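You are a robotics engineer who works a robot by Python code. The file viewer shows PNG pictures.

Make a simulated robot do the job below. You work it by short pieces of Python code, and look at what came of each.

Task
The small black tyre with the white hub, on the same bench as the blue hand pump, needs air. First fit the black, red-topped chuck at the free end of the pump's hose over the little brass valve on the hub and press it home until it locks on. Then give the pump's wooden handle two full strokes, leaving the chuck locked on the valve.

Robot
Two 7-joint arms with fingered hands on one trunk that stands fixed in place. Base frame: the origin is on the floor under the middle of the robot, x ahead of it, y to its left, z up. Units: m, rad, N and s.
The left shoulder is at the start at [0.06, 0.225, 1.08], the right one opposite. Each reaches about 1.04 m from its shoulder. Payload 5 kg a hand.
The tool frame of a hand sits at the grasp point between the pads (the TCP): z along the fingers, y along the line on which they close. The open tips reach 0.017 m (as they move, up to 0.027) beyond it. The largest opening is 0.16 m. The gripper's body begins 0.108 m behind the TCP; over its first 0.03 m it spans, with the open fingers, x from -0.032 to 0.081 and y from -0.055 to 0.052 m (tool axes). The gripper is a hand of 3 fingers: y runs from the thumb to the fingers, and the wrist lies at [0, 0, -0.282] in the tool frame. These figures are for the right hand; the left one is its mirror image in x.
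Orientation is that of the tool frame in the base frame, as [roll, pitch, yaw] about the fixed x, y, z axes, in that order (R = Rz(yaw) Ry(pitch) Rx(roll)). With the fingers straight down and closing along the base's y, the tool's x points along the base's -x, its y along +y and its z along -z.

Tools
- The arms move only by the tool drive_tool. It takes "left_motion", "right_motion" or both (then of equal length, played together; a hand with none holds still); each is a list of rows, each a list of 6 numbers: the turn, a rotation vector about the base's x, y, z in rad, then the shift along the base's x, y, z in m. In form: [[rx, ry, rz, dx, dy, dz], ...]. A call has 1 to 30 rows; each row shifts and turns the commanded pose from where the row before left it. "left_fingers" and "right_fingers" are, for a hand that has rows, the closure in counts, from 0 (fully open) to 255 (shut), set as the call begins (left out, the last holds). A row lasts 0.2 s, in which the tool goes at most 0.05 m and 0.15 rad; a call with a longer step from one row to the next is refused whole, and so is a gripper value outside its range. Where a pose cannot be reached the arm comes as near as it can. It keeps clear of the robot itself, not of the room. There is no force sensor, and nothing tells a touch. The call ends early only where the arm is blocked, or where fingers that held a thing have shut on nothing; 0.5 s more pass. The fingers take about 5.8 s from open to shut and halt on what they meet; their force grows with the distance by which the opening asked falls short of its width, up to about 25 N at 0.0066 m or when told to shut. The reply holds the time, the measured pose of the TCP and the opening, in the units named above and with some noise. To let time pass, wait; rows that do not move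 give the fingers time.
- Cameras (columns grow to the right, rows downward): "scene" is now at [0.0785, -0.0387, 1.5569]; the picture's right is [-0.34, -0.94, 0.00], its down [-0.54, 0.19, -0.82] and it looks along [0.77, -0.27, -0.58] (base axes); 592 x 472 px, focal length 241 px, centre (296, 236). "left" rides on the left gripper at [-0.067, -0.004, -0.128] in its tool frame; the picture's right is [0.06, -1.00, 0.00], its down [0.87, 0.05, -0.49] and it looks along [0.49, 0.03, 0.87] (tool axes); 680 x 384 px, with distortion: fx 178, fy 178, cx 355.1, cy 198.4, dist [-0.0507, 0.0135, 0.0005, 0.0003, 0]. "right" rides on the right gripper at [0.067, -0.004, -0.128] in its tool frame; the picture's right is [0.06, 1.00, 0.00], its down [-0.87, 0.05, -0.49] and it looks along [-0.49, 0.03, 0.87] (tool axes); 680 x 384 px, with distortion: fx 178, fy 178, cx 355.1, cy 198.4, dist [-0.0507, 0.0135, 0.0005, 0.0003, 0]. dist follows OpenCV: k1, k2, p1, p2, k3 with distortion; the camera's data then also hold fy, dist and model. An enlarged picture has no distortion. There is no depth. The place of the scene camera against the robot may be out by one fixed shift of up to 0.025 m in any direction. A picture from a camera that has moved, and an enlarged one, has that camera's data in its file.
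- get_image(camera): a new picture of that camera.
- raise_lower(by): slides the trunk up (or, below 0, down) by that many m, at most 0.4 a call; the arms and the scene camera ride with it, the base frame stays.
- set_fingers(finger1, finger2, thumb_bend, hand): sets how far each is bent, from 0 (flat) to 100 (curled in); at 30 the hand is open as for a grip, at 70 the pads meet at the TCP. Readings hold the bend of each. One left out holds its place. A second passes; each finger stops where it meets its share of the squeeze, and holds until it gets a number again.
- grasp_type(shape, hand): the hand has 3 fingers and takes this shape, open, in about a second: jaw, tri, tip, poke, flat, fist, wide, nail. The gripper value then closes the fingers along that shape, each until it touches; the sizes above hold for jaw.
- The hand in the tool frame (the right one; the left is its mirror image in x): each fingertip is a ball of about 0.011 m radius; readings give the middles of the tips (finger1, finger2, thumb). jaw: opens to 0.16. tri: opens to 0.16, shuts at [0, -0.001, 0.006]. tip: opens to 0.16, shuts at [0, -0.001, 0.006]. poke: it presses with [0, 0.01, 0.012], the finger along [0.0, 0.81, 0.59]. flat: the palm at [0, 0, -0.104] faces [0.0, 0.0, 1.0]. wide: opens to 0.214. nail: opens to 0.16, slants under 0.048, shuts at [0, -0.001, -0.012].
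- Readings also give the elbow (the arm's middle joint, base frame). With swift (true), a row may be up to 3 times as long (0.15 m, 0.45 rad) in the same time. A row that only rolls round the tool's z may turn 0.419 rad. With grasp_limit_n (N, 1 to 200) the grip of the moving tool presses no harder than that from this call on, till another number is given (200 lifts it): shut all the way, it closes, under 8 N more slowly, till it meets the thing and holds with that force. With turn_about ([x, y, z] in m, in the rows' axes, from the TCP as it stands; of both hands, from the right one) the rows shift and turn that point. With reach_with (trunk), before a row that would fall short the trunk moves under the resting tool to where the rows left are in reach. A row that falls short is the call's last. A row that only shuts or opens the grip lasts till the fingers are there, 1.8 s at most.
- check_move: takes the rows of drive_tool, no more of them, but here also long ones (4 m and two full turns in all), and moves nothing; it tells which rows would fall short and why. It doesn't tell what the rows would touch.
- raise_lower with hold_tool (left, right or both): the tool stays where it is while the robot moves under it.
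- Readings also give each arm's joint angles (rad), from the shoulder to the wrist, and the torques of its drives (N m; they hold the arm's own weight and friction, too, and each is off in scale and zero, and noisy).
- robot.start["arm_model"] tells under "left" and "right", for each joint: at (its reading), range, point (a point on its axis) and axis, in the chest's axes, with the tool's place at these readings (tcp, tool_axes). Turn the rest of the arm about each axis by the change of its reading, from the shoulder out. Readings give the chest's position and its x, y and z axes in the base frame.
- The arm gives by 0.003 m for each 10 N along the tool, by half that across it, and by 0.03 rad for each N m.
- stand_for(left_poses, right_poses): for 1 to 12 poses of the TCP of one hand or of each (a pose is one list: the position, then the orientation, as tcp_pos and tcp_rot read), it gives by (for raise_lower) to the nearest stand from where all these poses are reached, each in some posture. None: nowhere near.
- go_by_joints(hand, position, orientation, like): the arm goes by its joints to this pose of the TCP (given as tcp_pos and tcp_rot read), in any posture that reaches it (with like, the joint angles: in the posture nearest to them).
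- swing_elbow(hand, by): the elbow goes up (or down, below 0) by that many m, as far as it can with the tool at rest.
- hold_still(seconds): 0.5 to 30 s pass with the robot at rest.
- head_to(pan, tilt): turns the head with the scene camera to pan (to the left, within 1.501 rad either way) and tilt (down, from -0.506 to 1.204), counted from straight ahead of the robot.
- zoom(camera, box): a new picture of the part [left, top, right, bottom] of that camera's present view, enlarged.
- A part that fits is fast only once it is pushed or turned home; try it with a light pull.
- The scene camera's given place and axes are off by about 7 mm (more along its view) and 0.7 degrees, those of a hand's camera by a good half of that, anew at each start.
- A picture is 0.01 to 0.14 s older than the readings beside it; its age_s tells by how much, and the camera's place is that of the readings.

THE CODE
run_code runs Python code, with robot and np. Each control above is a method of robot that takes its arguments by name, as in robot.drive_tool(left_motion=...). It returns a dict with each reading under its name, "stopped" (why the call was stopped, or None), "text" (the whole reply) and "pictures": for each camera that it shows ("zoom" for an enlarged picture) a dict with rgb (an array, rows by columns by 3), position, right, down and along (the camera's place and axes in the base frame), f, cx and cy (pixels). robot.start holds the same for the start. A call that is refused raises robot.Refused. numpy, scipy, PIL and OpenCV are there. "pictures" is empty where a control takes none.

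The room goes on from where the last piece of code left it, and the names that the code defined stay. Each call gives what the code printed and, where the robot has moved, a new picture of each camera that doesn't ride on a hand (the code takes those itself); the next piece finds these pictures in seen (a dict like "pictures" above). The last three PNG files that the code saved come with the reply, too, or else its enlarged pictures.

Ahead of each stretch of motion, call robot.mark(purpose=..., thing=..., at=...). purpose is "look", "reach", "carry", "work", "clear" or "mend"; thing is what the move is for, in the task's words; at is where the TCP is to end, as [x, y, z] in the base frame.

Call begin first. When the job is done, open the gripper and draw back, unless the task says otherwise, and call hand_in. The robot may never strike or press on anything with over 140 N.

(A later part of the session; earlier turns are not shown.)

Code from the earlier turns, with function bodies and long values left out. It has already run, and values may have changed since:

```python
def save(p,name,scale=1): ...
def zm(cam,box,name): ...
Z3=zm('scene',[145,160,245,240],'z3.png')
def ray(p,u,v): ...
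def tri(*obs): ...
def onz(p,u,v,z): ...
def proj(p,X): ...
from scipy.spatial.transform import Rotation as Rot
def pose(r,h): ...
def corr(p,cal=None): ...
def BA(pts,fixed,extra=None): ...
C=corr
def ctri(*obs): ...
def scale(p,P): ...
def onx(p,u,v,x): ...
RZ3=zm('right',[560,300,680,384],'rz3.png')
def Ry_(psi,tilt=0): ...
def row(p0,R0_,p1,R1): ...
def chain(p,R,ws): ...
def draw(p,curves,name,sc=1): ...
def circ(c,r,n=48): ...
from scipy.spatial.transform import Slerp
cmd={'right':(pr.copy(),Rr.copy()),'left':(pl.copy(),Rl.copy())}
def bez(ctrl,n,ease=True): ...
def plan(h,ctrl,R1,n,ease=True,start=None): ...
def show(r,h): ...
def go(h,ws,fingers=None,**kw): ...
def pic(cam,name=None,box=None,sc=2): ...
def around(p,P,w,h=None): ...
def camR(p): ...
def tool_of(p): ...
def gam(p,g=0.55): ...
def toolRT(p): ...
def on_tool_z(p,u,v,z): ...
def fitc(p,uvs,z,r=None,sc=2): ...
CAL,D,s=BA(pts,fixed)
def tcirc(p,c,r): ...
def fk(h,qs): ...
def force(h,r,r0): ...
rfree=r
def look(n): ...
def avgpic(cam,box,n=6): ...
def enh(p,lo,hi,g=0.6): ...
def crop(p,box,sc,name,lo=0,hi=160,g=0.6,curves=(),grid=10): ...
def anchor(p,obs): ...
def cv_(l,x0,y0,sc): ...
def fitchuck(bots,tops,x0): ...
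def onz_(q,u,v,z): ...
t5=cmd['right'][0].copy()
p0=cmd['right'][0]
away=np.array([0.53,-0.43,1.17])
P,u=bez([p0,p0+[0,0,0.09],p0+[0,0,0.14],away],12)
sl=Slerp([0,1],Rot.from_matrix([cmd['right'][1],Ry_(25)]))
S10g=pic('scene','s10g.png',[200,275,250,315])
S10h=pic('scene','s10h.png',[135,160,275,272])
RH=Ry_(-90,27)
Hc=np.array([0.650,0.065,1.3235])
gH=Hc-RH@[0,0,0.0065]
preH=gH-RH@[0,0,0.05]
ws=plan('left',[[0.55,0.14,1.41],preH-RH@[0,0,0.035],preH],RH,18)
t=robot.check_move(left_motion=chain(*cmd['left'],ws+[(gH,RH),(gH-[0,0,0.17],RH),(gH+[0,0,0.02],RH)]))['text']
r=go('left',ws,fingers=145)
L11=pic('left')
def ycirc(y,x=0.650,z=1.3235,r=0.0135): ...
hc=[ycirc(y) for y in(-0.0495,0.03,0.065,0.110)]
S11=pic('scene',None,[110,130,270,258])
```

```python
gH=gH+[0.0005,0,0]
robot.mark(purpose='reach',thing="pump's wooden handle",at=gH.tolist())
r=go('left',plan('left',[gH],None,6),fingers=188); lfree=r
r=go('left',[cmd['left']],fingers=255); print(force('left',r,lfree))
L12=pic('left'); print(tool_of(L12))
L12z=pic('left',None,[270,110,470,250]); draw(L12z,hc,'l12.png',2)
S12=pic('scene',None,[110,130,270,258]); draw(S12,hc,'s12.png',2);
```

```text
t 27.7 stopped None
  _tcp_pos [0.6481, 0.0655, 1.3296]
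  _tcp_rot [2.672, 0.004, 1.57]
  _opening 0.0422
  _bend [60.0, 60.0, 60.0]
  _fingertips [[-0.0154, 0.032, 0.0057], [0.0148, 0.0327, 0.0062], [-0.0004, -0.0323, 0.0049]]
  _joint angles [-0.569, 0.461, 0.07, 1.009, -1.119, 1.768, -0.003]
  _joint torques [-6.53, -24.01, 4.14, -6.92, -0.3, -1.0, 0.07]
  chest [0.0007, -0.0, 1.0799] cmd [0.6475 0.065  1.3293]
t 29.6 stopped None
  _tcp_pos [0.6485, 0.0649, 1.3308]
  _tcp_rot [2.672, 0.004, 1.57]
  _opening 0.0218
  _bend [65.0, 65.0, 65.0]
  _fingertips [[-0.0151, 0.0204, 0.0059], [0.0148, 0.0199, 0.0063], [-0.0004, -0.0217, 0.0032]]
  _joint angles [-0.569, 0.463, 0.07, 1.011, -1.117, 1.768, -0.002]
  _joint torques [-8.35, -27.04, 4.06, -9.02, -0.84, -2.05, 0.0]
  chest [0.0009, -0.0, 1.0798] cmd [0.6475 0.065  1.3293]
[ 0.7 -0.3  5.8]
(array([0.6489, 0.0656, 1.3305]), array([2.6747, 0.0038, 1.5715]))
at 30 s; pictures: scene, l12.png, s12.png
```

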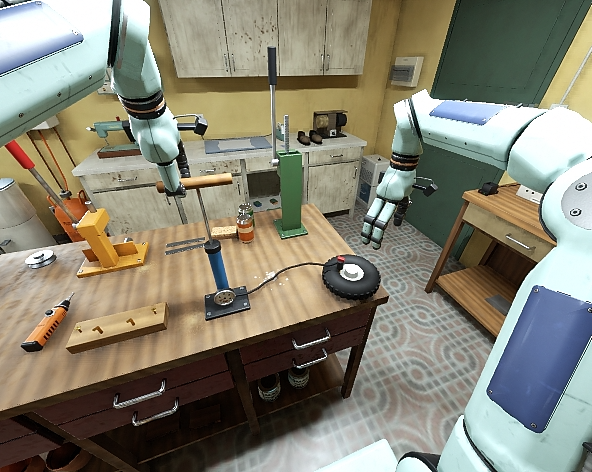

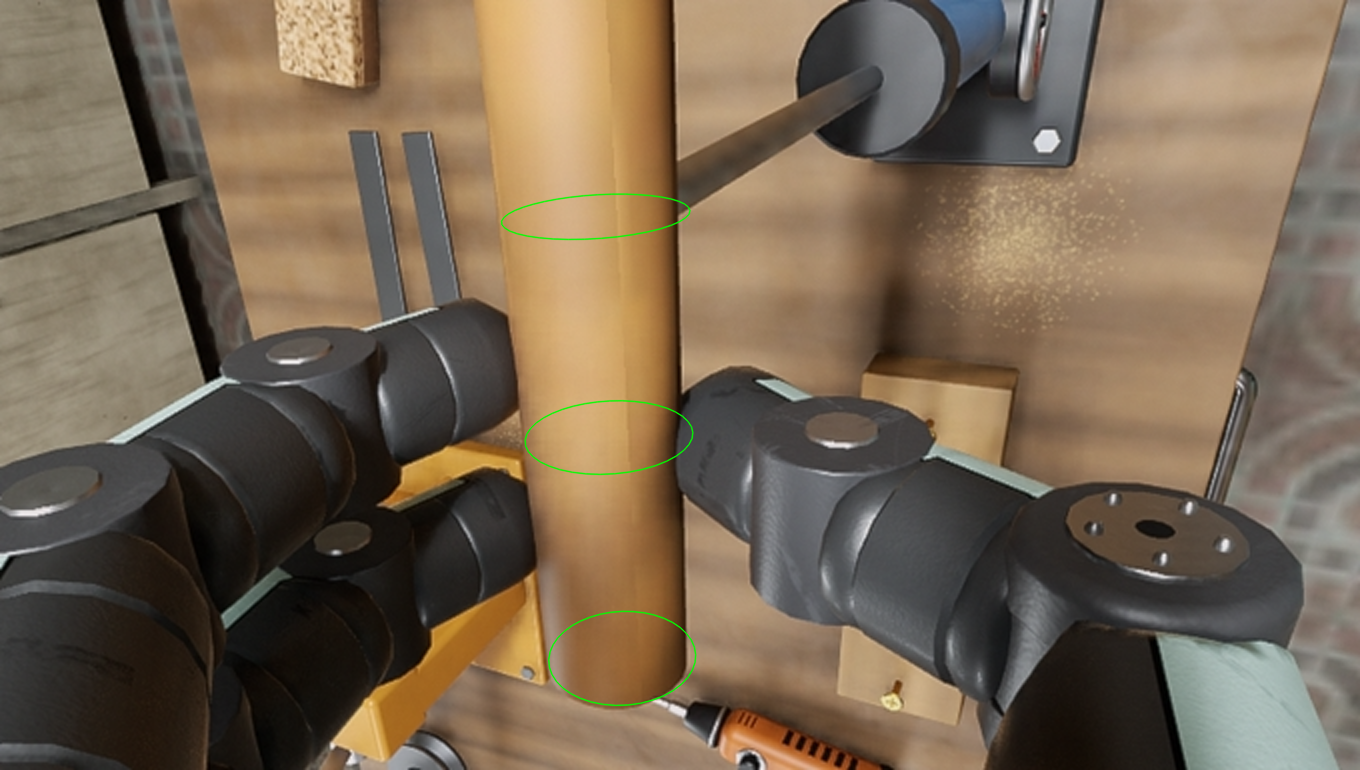

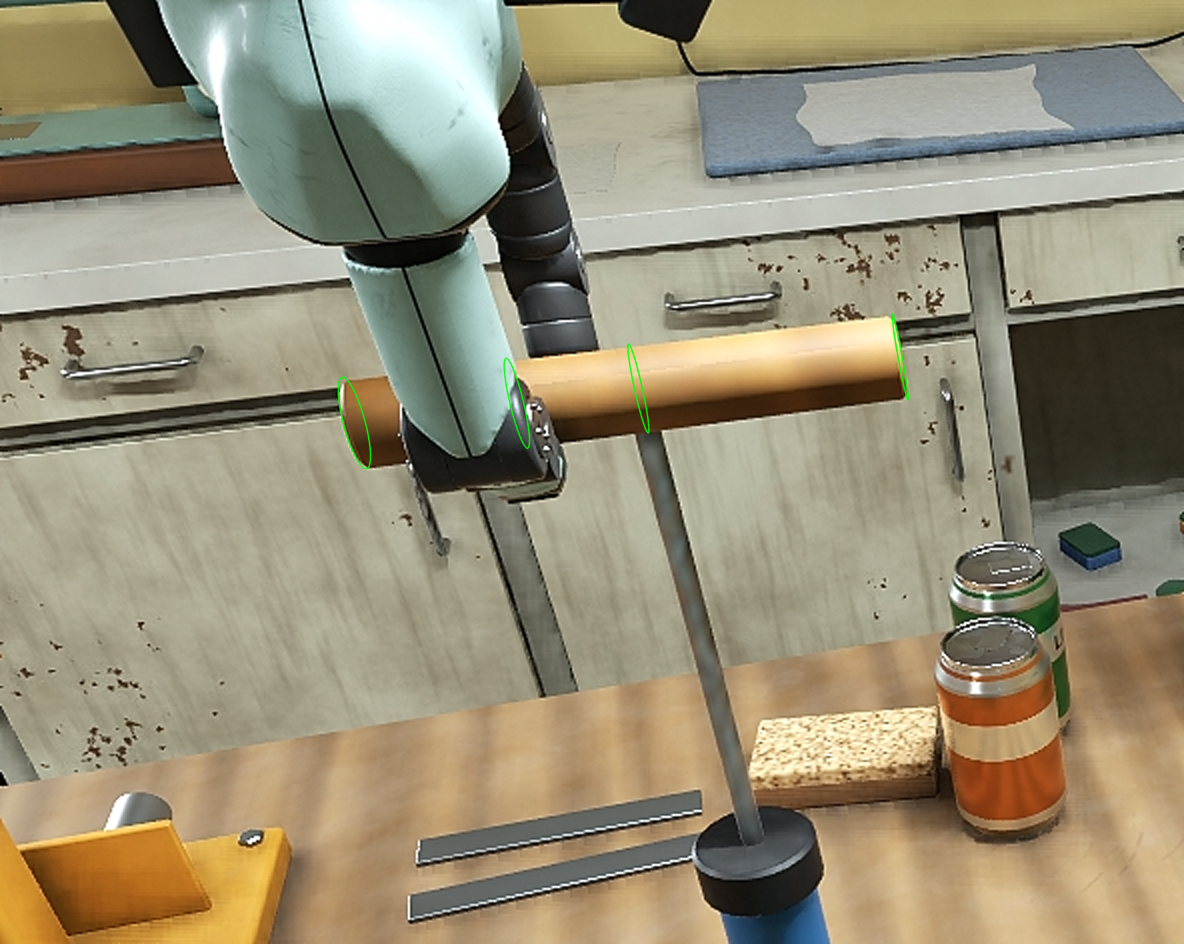

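```python
top=cmd['left'][0].copy()
robot.mark(purpose='work',thing="pump's wooden handle",at=(top-[0,0,0.14]).tolist())
r=go('left',plan('left',[top-[0,0,0.10]],None,10)); print(force('left',r,lfree),'lag',r['left_tcp_pos'][2]-cmd['left'][0][2])
def lookp(n):
    a=pic('left',f'l{n}.png',[270,90,470,250]); print(tool_of(a))
    b=pic('scene',None,[150,170,300,330]); save(b,f's{n}.png',2)
    c=pic('scene',f'g{n}.png',[200,275,250,315]); return a,b,c
K13=lookp(13)
```

```text
t 32.0 stopped None
  _tcp_pos [0.6486, 0.0652, 1.2345]
  _tcp_rot [2.663, 0.005, 1.57]
  _opening 0.0222
  _bend [65.0, 65.0, 65.0]
  _fingertips [[-0.0151, 0.0204, 0.0059], [0.0148, 0.0199, 0.0063], [-0.0005, -0.0207, 0.0038]]
  _joint angles [-0.461, 0.389, 0.14, 1.384, -1.033, 1.41, 0.281]
  _joint torques [-3.87, -17.58, 2.51, -5.19, -0.31, -0.49, 0.03]
  chest [0.0001, -0.0002, 1.0799] cmd [0.6475 0.065  1.2293]
[ 6.6 -1.3 -9.2] lag 0.005208457592775773
(array([0.6484, 0.0664, 1.2357]), array([2.6634, 0.0043, 1.5685]))
at 32 s; pictures: scene, l13.png, s13.png, g13.png
```

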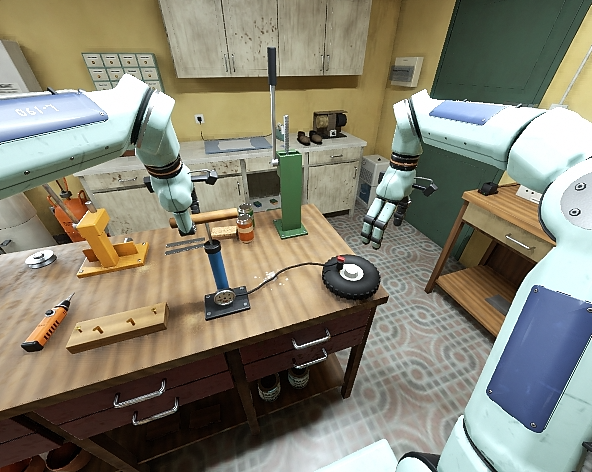

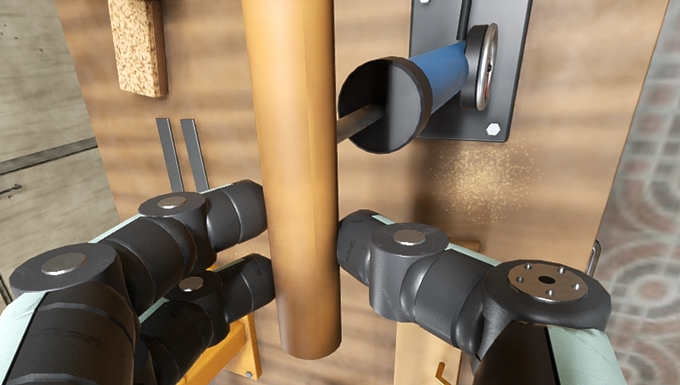

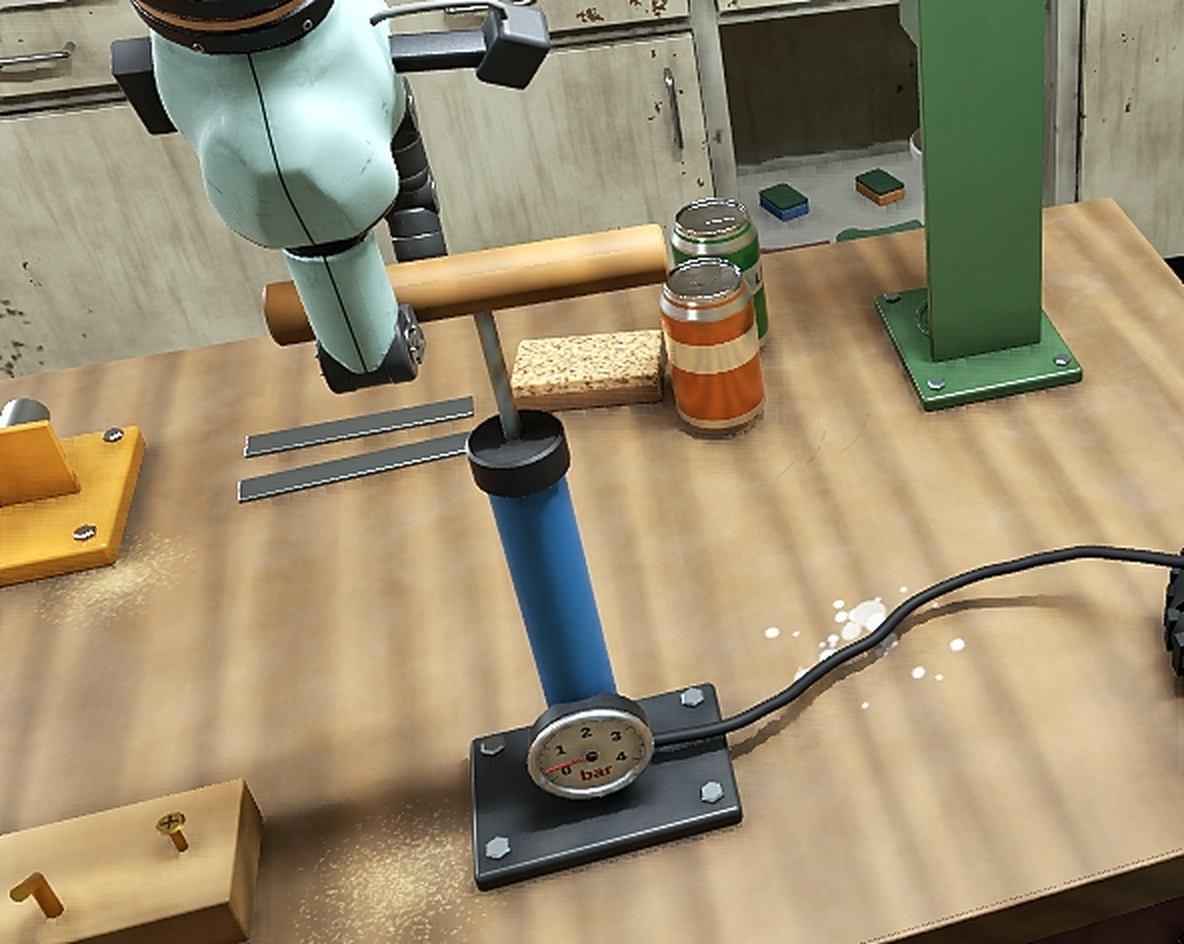

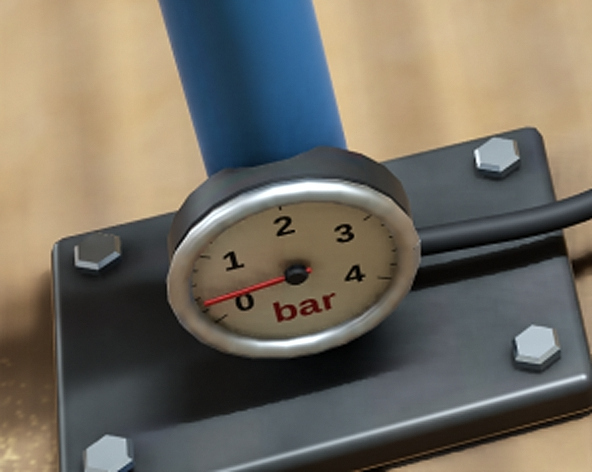

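```python
for d in (0.116,0.130,0.144,0.158,0.170):
    zprev=r['left_tcp_pos'][2]
    r=go('left',plan('left',[top-[0,0,d]],None,2,ease=False)); lag=r['left_tcp_pos'][2]-cmd['left'][0][2]
    F=force('left',r,lfree); print('==',d,F,'lag',lag,'moved',zprev-r['left_tcp_pos'][2])
    if lag>0.0115 or F[2]<-22 or r['stopped']: break
K14=lookp(14)
```

```text
t 32.9 stopped None
  _tcp_pos [0.6469, 0.0656, 1.2203]
  _tcp_rot [2.663, 0.005, 1.57]
  _opening 0.0222
  _bend [65.0, 65.0, 65.0]
  _fingertips [[-0.0151, 0.0204, 0.0059], [0.0148, 0.0199, 0.0063], [-0.0005, -0.0207, 0.0038]]
  _joint angles [-0.452, 0.384, 0.14, 1.428, -1.025, 1.363, 0.316]
  _joint torques [-3.67, -16.62, 2.59, -4.45, 0.1, 0.53, 0.06]
  chest [0.0003, -0.0002, 1.0799] cmd [0.6475 0.065  1.2133]
== 0.116 [  5.   -1.2 -11. ] lag 0.007008457592775796 moved 0.01419999999999999
t 33.8 stopped None
  _tcp_pos [0.6477, 0.0655, 1.2069]
  _tcp_rot [2.66, 0.005, 1.568]
  _opening 0.0222
  _bend [65.0, 65.0, 65.0]
  _fingertips [[-0.0151, 0.0204, 0.0059], [0.0148, 0.0199, 0.0063], [-0.0005, -0.0207, 0.0038]]
  _joint angles [-0.445, 0.382, 0.14, 1.466, -1.019, 1.319, 0.347]
  _joint torques [-4.03, -16.14, 2.74, -4.04, 0.18, 0.46, 0.02]
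  chest [0.0003, -0.0002, 1.0799] cmd [0.6475 0.065  1.1993]
== 0.13 [  5.   -1.9 -11.7] lag 0.007608457592775952 moved 0.013399999999999856
t 34.5 stopped None
  _tcp_pos [0.6484, 0.0643, 1.1938]
  _tcp_rot [2.66, 0.005, 1.568]
  _opening 0.0222
  _bend [65.0, 65.0, 65.0]
  _fingertips [[-0.0151, 0.0204, 0.0059], [0.0148, 0.0199, 0.0063], [-0.0006, -0.0205, 0.0036]]
  _joint angles [-0.438, 0.382, 0.138, 1.503, -1.014, 1.279, 0.38]
  _joint torques [-4.91, -14.44, 3.09, -3.78, 0.38, 0.59, 0.02]
  chest [0.0003, -0.0001, 1.0799] cmd [0.6475 0.065  1.1853]
== 0.144 [  6.1  -4.  -13.6] lag 0.008508457592775631 moved 0.013100000000000112
t 35.3 stopped None
  _tcp_pos [0.6467, 0.0644, 1.1817]
  _tcp_rot [2.66, 0.005, 1.568]
  _opening 0.0222
  _bend [65.0, 65.0, 65.0]
  _fingertips [[-0.0149, 0.0217, 0.0064], [0.0149, 0.0212, 0.0059], [-0.0006, -0.0205, 0.0036]]
  _joint angles [-0.431, 0.384, 0.136, 1.536, -1.012, 1.241, 0.41]
  _joint torques [-4.46, -14.7, 3.43, -3.24, 0.55, 0.69, 0.07]
  chest [0.0003, -0.0001, 1.0799] cmd [0.6475 0.065  1.1713]
== 0.158 [  4.7  -3.4 -13.8] lag 0.010408457592775644 moved 0.0121
t 36.7 stopped stopped in row 2 (left hand): the held thing left the tool; the commanded pose is now the measured one
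  _tcp_pos [0.6525, 0.0639, 1.1691]
  _tcp_rot [2.675, 0.003, 1.567]
  _opening 0.0075
  _bend [72.0, 72.0, 73.0]
  _fingertips [[-0.0146, 0.0076, 0.0024], [0.0152, 0.0073, 0.0033], [0.0001, -0.0018, -0.0009]]
  _joint angles [-0.421, 0.401, 0.134, 1.534, -1.004, 1.23, 0.407]
  _joint torques [-6.57, -19.29, 4.41, -3.7, 0.57, 1.28, 0.09]
  chest [0.0009, -0.0002, 1.0799] cmd [0.6475 0.065  1.1593]
== 0.17 [-2.9 -1.6 -7.1] lag 0.00980845759277571 moved 0.012599999999999945
(array([0.6538, 0.0641, 1.1709]), array([2.6773, 0.0042, 1.5679]))
at 37 s; pictures: scene, l14.png, s14.png, g14.png
```

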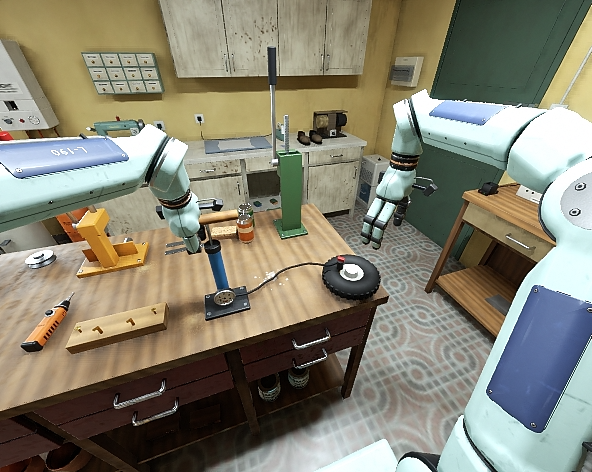

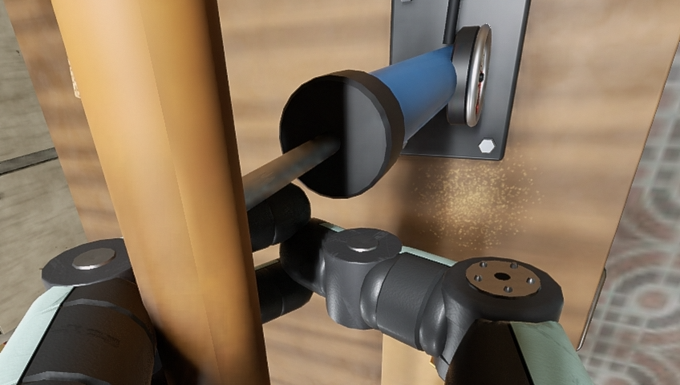

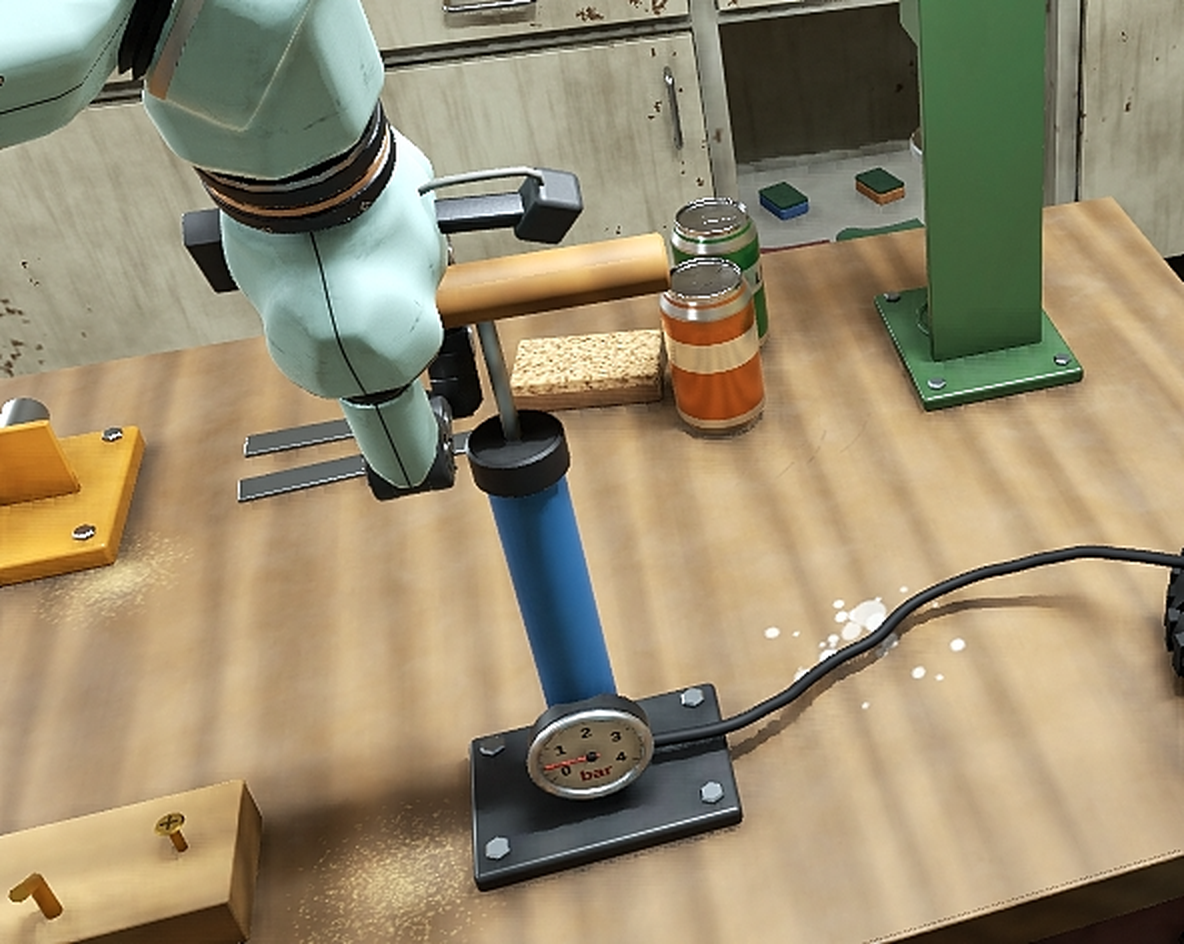

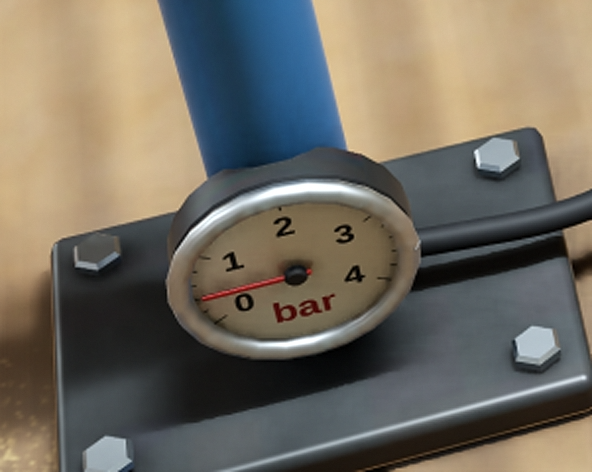

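```python
print(r['text'])
cmd['left']=pose(r,'left')
def needle(p):
    a=p['rgb'].astype(float); w=np.clip(a[...,0]-1.9*a[...,1],0,None)
    m=np.zeros_like(w,bool); m[262:320,195:272]=True; m&=w>25
    vs,us=np.nonzero(m); q=corr(p); P=np.array([onx(q,u,v,0.618) for u,v in zip(us,vs)])[:,1:]
    W=w[m]; c=(P*W[:,None]).sum(0)/W.sum(); U,S,Vt=np.linalg.svd((P-c)*np.sqrt(W)[:,None],full_matrices=False); d=Vt[0]*np.sign(Vt[0][0])
    return np.degrees(np.arctan2(d[1],d[0])),m.sum()
for p in (S10g,K13[2],K14[2]): print(needle(p))
print('handle end',onx(C(K13[1]),665/2,251/2,0.650),onx(C(K14[1]),666/2,260/2,0.650),onx(C(S10h),409,78,0.650))
print('cap top',onx(C(K14[1]),517/2,437/2,0.650),onx(C(S10h),326,354,0.650))
Rw=pic('right','rw.png')
```

```text
t: 36.7
left_tcp_pos: [0.6525, 0.0639, 1.1691]
left_tcp_rot: [2.675, 0.003, 1.567]
left_opening: 0.0075
left_shape: jaw
left_bend: [72.0, 72.0, 73.0]
left_fingertips: [[-0.0146, 0.0076, 0.0024], [0.0152, 0.0073, 0.0033], [0.0001, -0.0018, -0.0009]]
left_joint angles: [-0.421, 0.401, 0.134, 1.534, -1.004, 1.23, 0.407]
left_joint torques: [-6.57, -19.29, 4.41, -3.7, 0.57, 1.28, 0.09]
left_elbow: [0.2371, 0.2688, 1.4428]
right_tcp_pos: [0.5305, -0.4296, 1.1724]
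right_tcp_rot: [-3.141, 0.004, -2.703]
right_opening: 0.1126
right_shape: jaw
right_bend: [41.0, 41.0, 42.0]
right_fingertips: [[0.0156, 0.068, 0.0058], [-0.015, 0.0679, 0.0058], [0.0001, -0.0701, 0.005]]
right_joint angles: [0.318, 0.206, 0.225, 1.379, -0.977, 1.848, -2.683]
right_joint torques: [-5.32, -18.38, 4.84, -9.41, -0.1, 0.11, -0.04]
right_elbow: [0.1763, -0.3832, 1.4329]
left joints allow a turn about the tool's z of: [3.491, -2.618]
trunk travel left (down, up): [-0.468, 0.122]
chest position: [0.0009, -0.0002, 1.0799]
chest axes: [[1.0, -0.0001, -0.0003], [0.0001, 1.0, 0.0002], [0.0003, -0.0002, 1.0]]
head pan, tilt: [-0.342, 0.614]
stopped in row 2 (left hand): the held thing left the tool; the commanded pose is now the measured one
(np.float64(-13.622937594238408), np.int64(330))
(np.float64(-6.280497979303145), np.int64(324))
(np.float64(-0.3156185019368242), np.int64(278))
handle end [ 0.65   -0.05    1.2306] [ 0.65   -0.0498  1.226 ] [ 0.65   -0.0498  1.3232]
cap top [0.65   0.0289 1.147 ] [0.65   0.0294 1.1474]
at 37 s; pictures: rw.png
```

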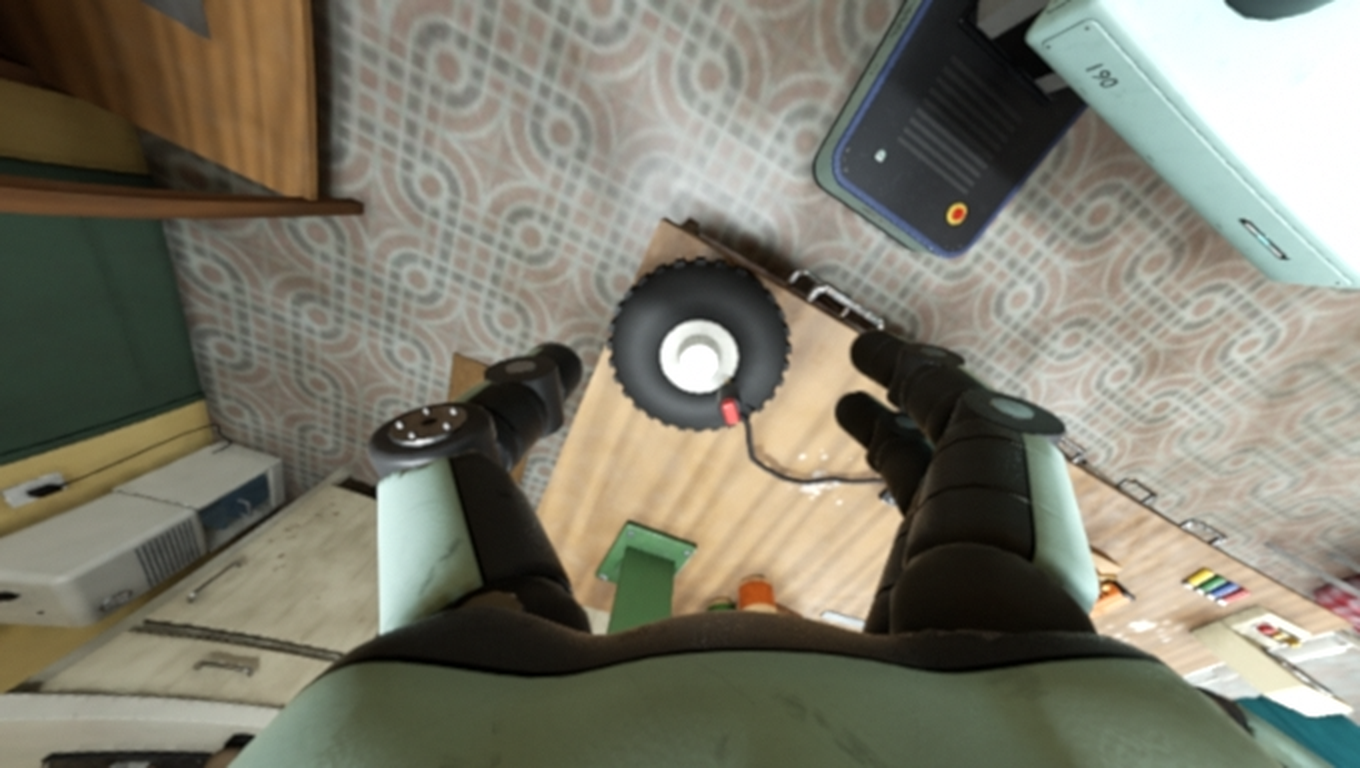

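```python
robot.mark(purpose='mend',thing="pump's wooden handle",at=(cmd['left'][0]-[0,0,0.06]).tolist())
r=go('left',[cmd['left']],fingers=115); print(force('left',r,lfree))
K15=lookp(15)
def handle_z(p=None):
    p=p or pic('scene',None,[200,160,260,260]); q=corr(p); a=p['rgb'].astype(float)
    zs=np.arange(1.14,1.36,0.0005); v=[]
    for z in zs:
        c=np.mean([a[int(np.clip(round(uv[1]),0,a.shape[0]-1)),int(np.clip(round(uv[0]),0,a.shape[1]-1))] for uv in [proj(q,[0.650,y,z]) for y in(-0.04,-0.035,-0.03,-0.025)]],axis=0); v.append(c)
    v=np.array(v); sat=(v[:,0]-v[:,2])/(v[:,0]+5)
    return zs,v,sat
for p in (S10h,K13[1],K14[1],K15[1]):
    zs,v,sat=handle_z(p); m=sat>0.72; print(zs[m].min() if m.any() else None,zs[m].max() if m.any() else None)
```

```text
t 38.2 stopped None
  _tcp_pos [0.6507, 0.0647, 1.1697]
  _tcp_rot [2.668, 0.005, 1.569]
  _opening 0.0968
  _bend [45.0, 45.0, 47.0]
  _fingertips [[-0.0148, 0.061, 0.0057], [0.0154, 0.0612, 0.0051], [0.0002, -0.055, 0.005]]
  _joint angles [-0.424, 0.394, 0.133, 1.546, -1.007, 1.216, 0.422]
  _joint torques [-5.41, -17.82, 4.14, -5.48, 0.21, 0.39, -0.06]
  chest [0.0005, -0.0001, 1.0799] cmd [0.6525 0.0639 1.1691]
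[ 4.1 -3.  -8.5]
(array([0.6511, 0.066 , 1.1702]), array([2.6729, 0.0041, 1.5712]))
1.3099999999999812 1.3169999999999804
1.2164999999999915 1.2219999999999909
1.210999999999992 1.2169999999999914
1.2314999999999898 1.237999999999989
at 39 s; pictures: scene, l15.png, s15.png, g15.png
```

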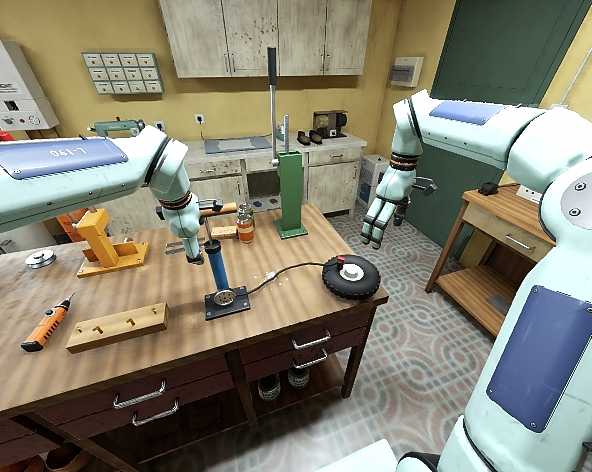

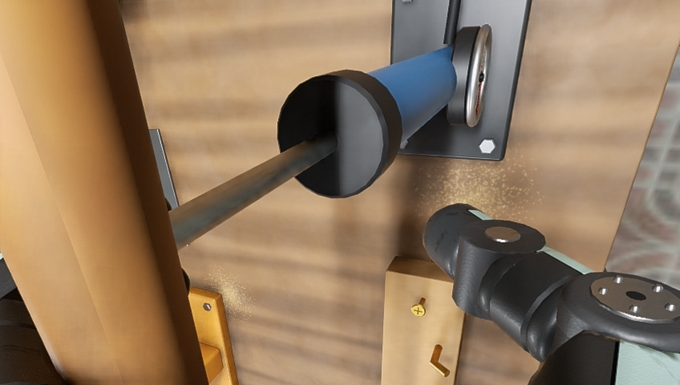

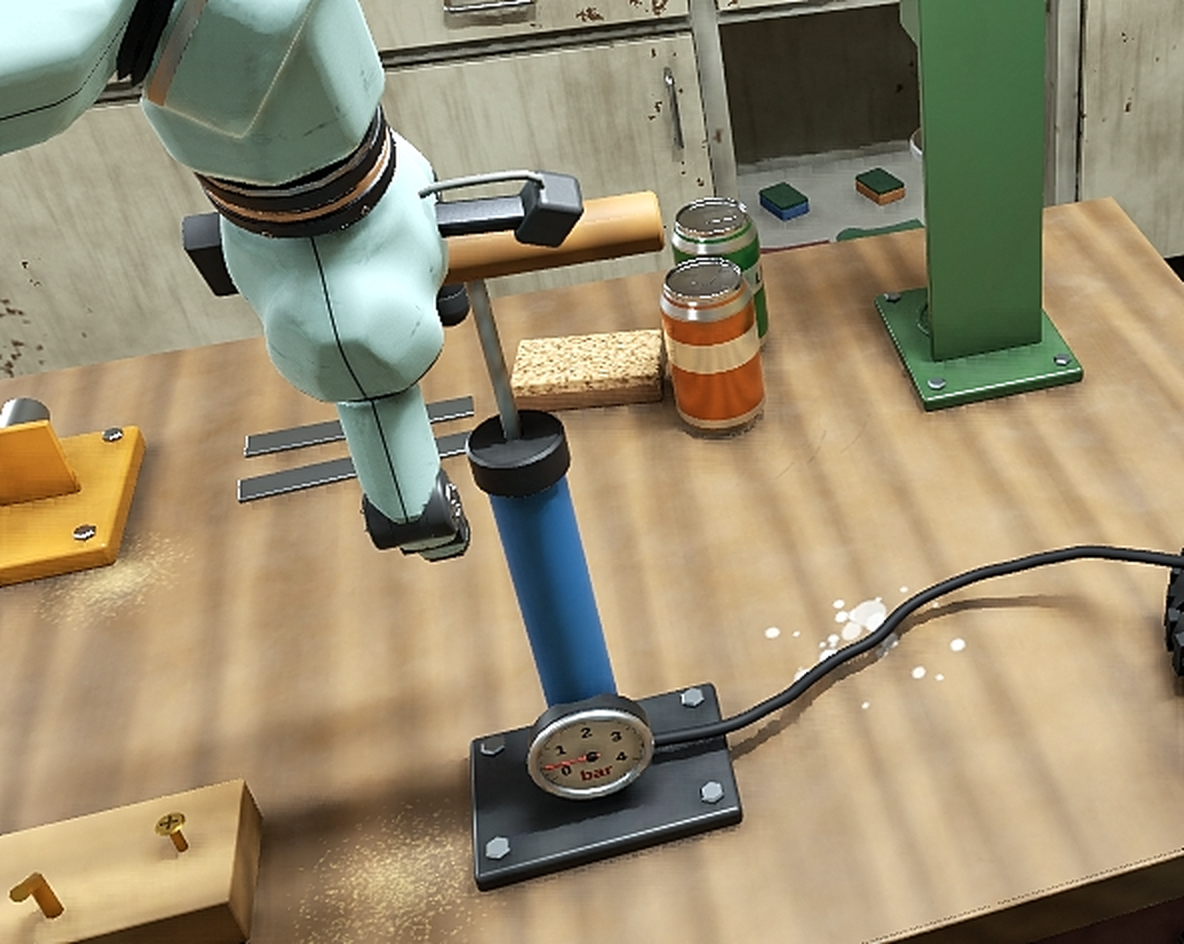

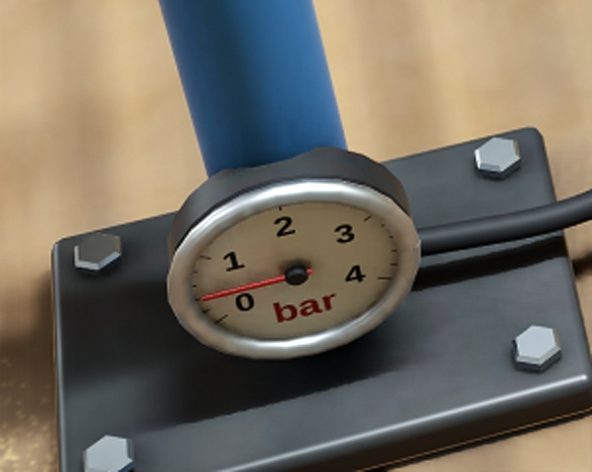

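```python
def travel():
    p=pic('scene',None,[200,160,260,260]); zs,v,sat=handle_z(p); m=sat>0.72
    return round(1.310-zs[m].min(),4) if m.any() else None
b0=cmd['left'][0].copy()
robot.mark(purpose='work',thing="pump's wooden handle",at=(b0-[0,0,0.085]).tolist())
r=go('left',plan('left',[b0-[0,0,0.080]],None,8)); print(force('left',r,lfree),'lag',r['left_tcp_pos'][2]-cmd['left'][0][2],'travel',travel())
K16=lookp(16); print(needle(K16[2]))
```

```text
t 40.7 stopped None
  _tcp_pos [0.6525, 0.0641, 1.0966]
  _tcp_rot [2.671, 0.009, 1.568]
  _opening 0.0881
  _bend [48.0, 48.0, 48.0]
  _fingertips [[-0.0149, 0.0552, 0.0057], [0.0157, 0.0549, 0.0056], [0.0001, -0.0563, 0.0049]]
  _joint angles [-0.391, 0.429, 0.112, 1.696, -1.012, 1.009, 0.583]
  _joint torques [-4.83, -10.22, 3.1, 0.44, 1.19, 1.87, 0.0]
  chest [0.0002, -0.0001, 1.08] cmd [0.6525 0.0639 1.0891]
[  2.   -4.8 -21.4] lag 0.007500000000000062 travel 0.147
(array([0.6526, 0.0654, 1.0988]), array([2.6717, 0.0089, 1.5693]))
(np.float64(6.163903332071345), np.int64(225))
at 41 s; pictures: scene, l16.png, s16.png, g16.png
```

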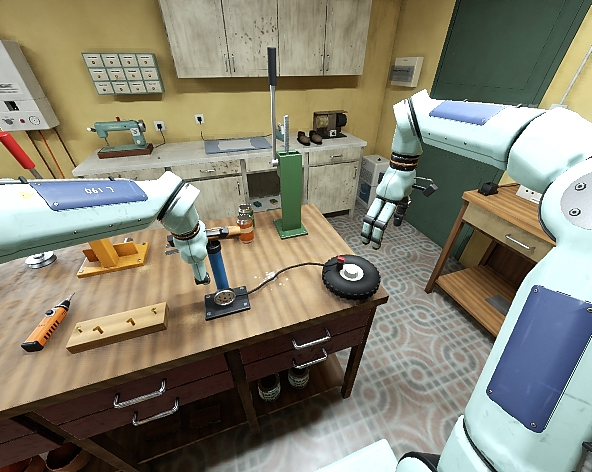

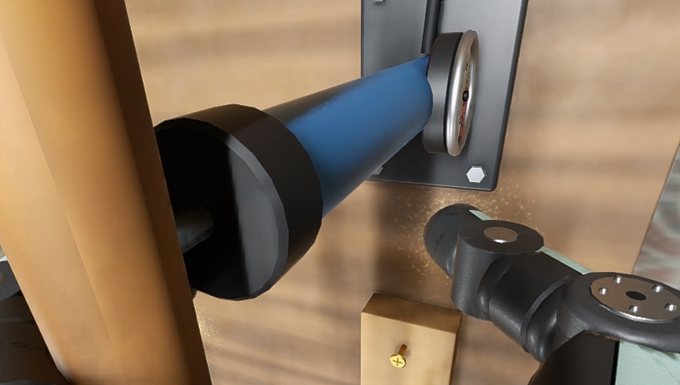

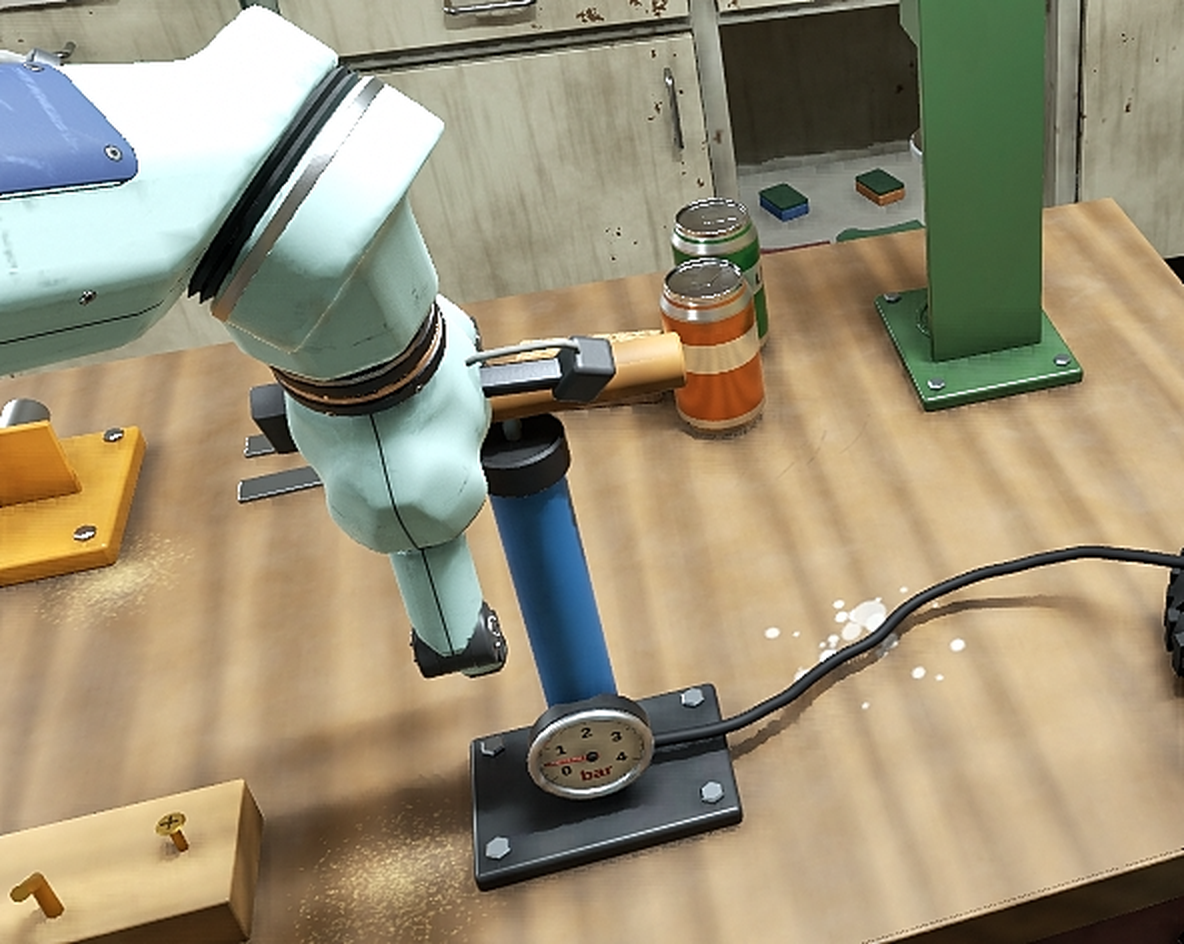

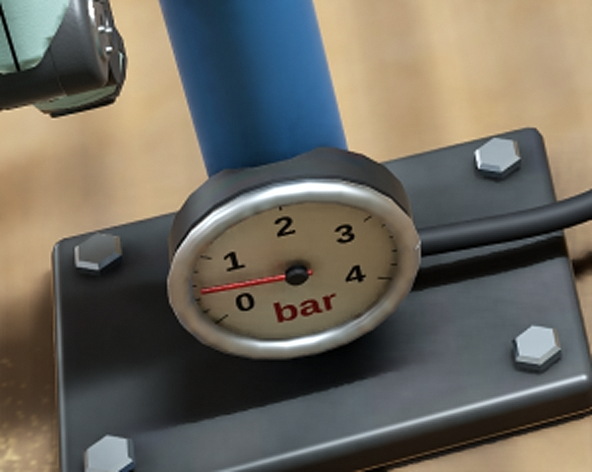

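```python
r=go('left',plan('left',[b0-[0,0,0.089]],None,2,ease=False)); print(force('left',r,lfree),'lag',r['left_tcp_pos'][2]-cmd['left'][0][2],'travel',travel())
K17=lookp(17); print(needle(K17[2]))
```

```text
t 41.6 stopped None
  _tcp_pos [0.6509, 0.0641, 1.0964]
  _tcp_rot [2.667, 0.011, 1.564]
  _opening 0.089
  _bend [47.0, 47.0, 48.0]
  _fingertips [[-0.0151, 0.0566, 0.0062], [0.0154, 0.0572, 0.006], [0.0001, -0.0563, 0.0049]]
  _joint angles [-0.389, 0.429, 0.112, 1.7, -1.011, 0.998, 0.586]
  _joint torques [-1.53, 4.12, 1.19, 6.46, 2.68, 4.36, -0.07]
  chest [-0.0011, 0.0007, 1.0788] cmd [0.6525 0.0639 1.0801]
[  8.5  -9.2 -44. ] lag 0.01629999999999998 travel 0.147
(array([0.6521, 0.0656, 1.0967]), array([2.6687, 0.0128, 1.5662]))
(np.float64(5.923371907601259), np.int64(225))
at 42 s; pictures: scene, l17.png, s17.png, g17.png
```

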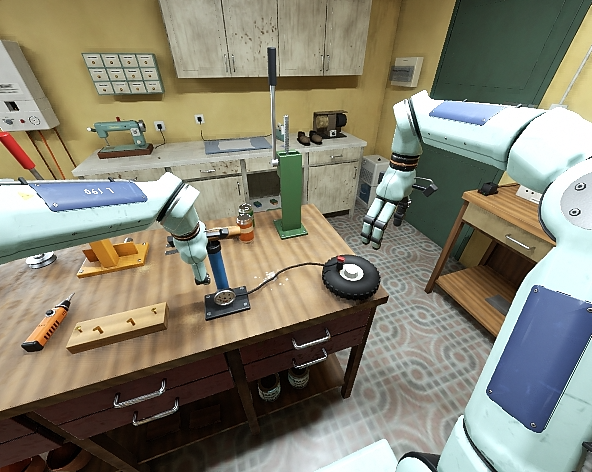

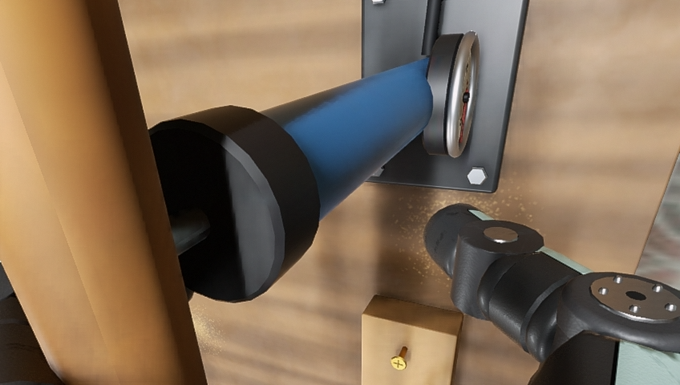

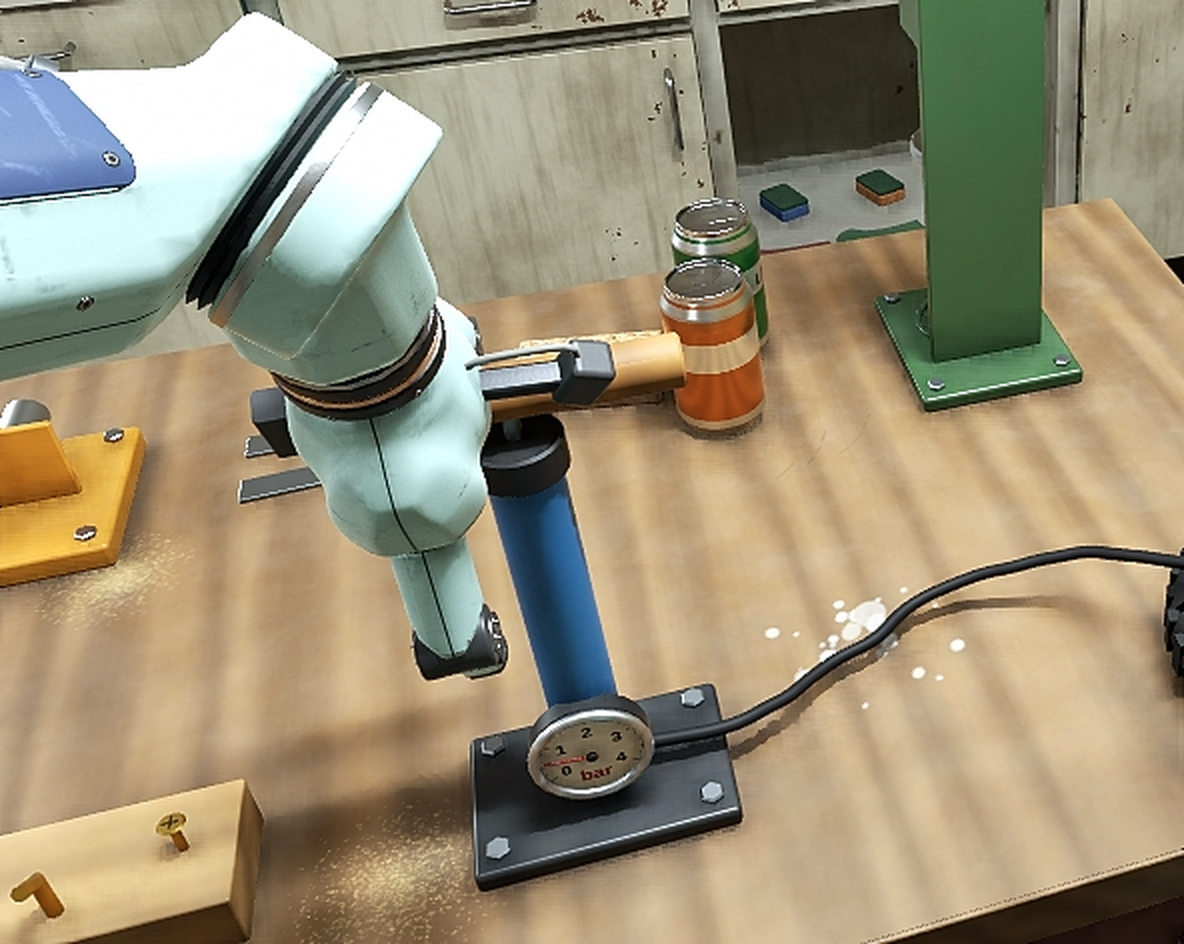

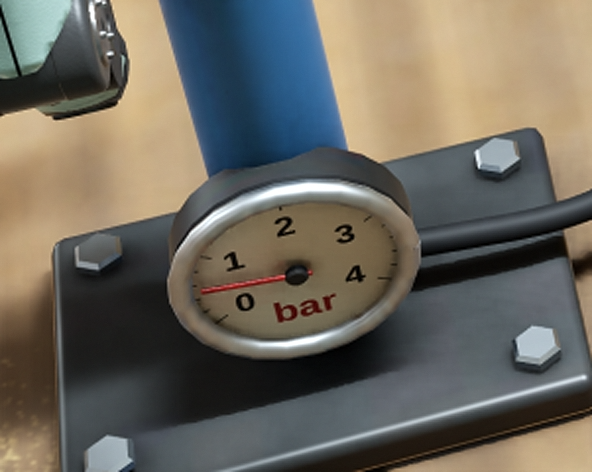

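```python
up=np.array([b0[0],b0[1],1.253]); dn=np.array([b0[0],b0[1],1.088])
robot.mark(purpose='work',thing="pump's wooden handle",at=up.tolist())
r=go('left',plan('left',[up],None,12)); print(force('left',r,lfree),'travel',travel())
K18=lookp(18); print(needle(K18[2]))
```

```text
t 45.1 stopped None
  _tcp_pos [0.6503, 0.0648, 1.2496]
  _tcp_rot [2.673, 0.004, 1.569]
  _opening 0.0884
  _bend [48.0, 48.0, 48.0]
  _fingertips [[-0.0151, 0.0551, 0.0065], [0.0152, 0.0553, 0.0065], [0.0001, -0.0563, 0.0049]]
  _joint angles [-0.49, 0.405, 0.11, 1.314, -1.031, 1.473, 0.223]
  _joint torques [-6.31, -23.8, 4.86, -7.33, -0.28, -0.79, 0.05]
  chest [-0.0001, 0.0001, 1.0796] cmd [0.6525 0.0639 1.253 ]
[ 0.5 -0.5  0.1] travel -0.003
(array([0.6509, 0.0646, 1.2506]), array([2.6751, 0.0043, 1.5698]))
(np.float64(6.051476600632478), np.int64(228))
at 45 s; pictures: scene, l18.png, s18.png, g18.png
```

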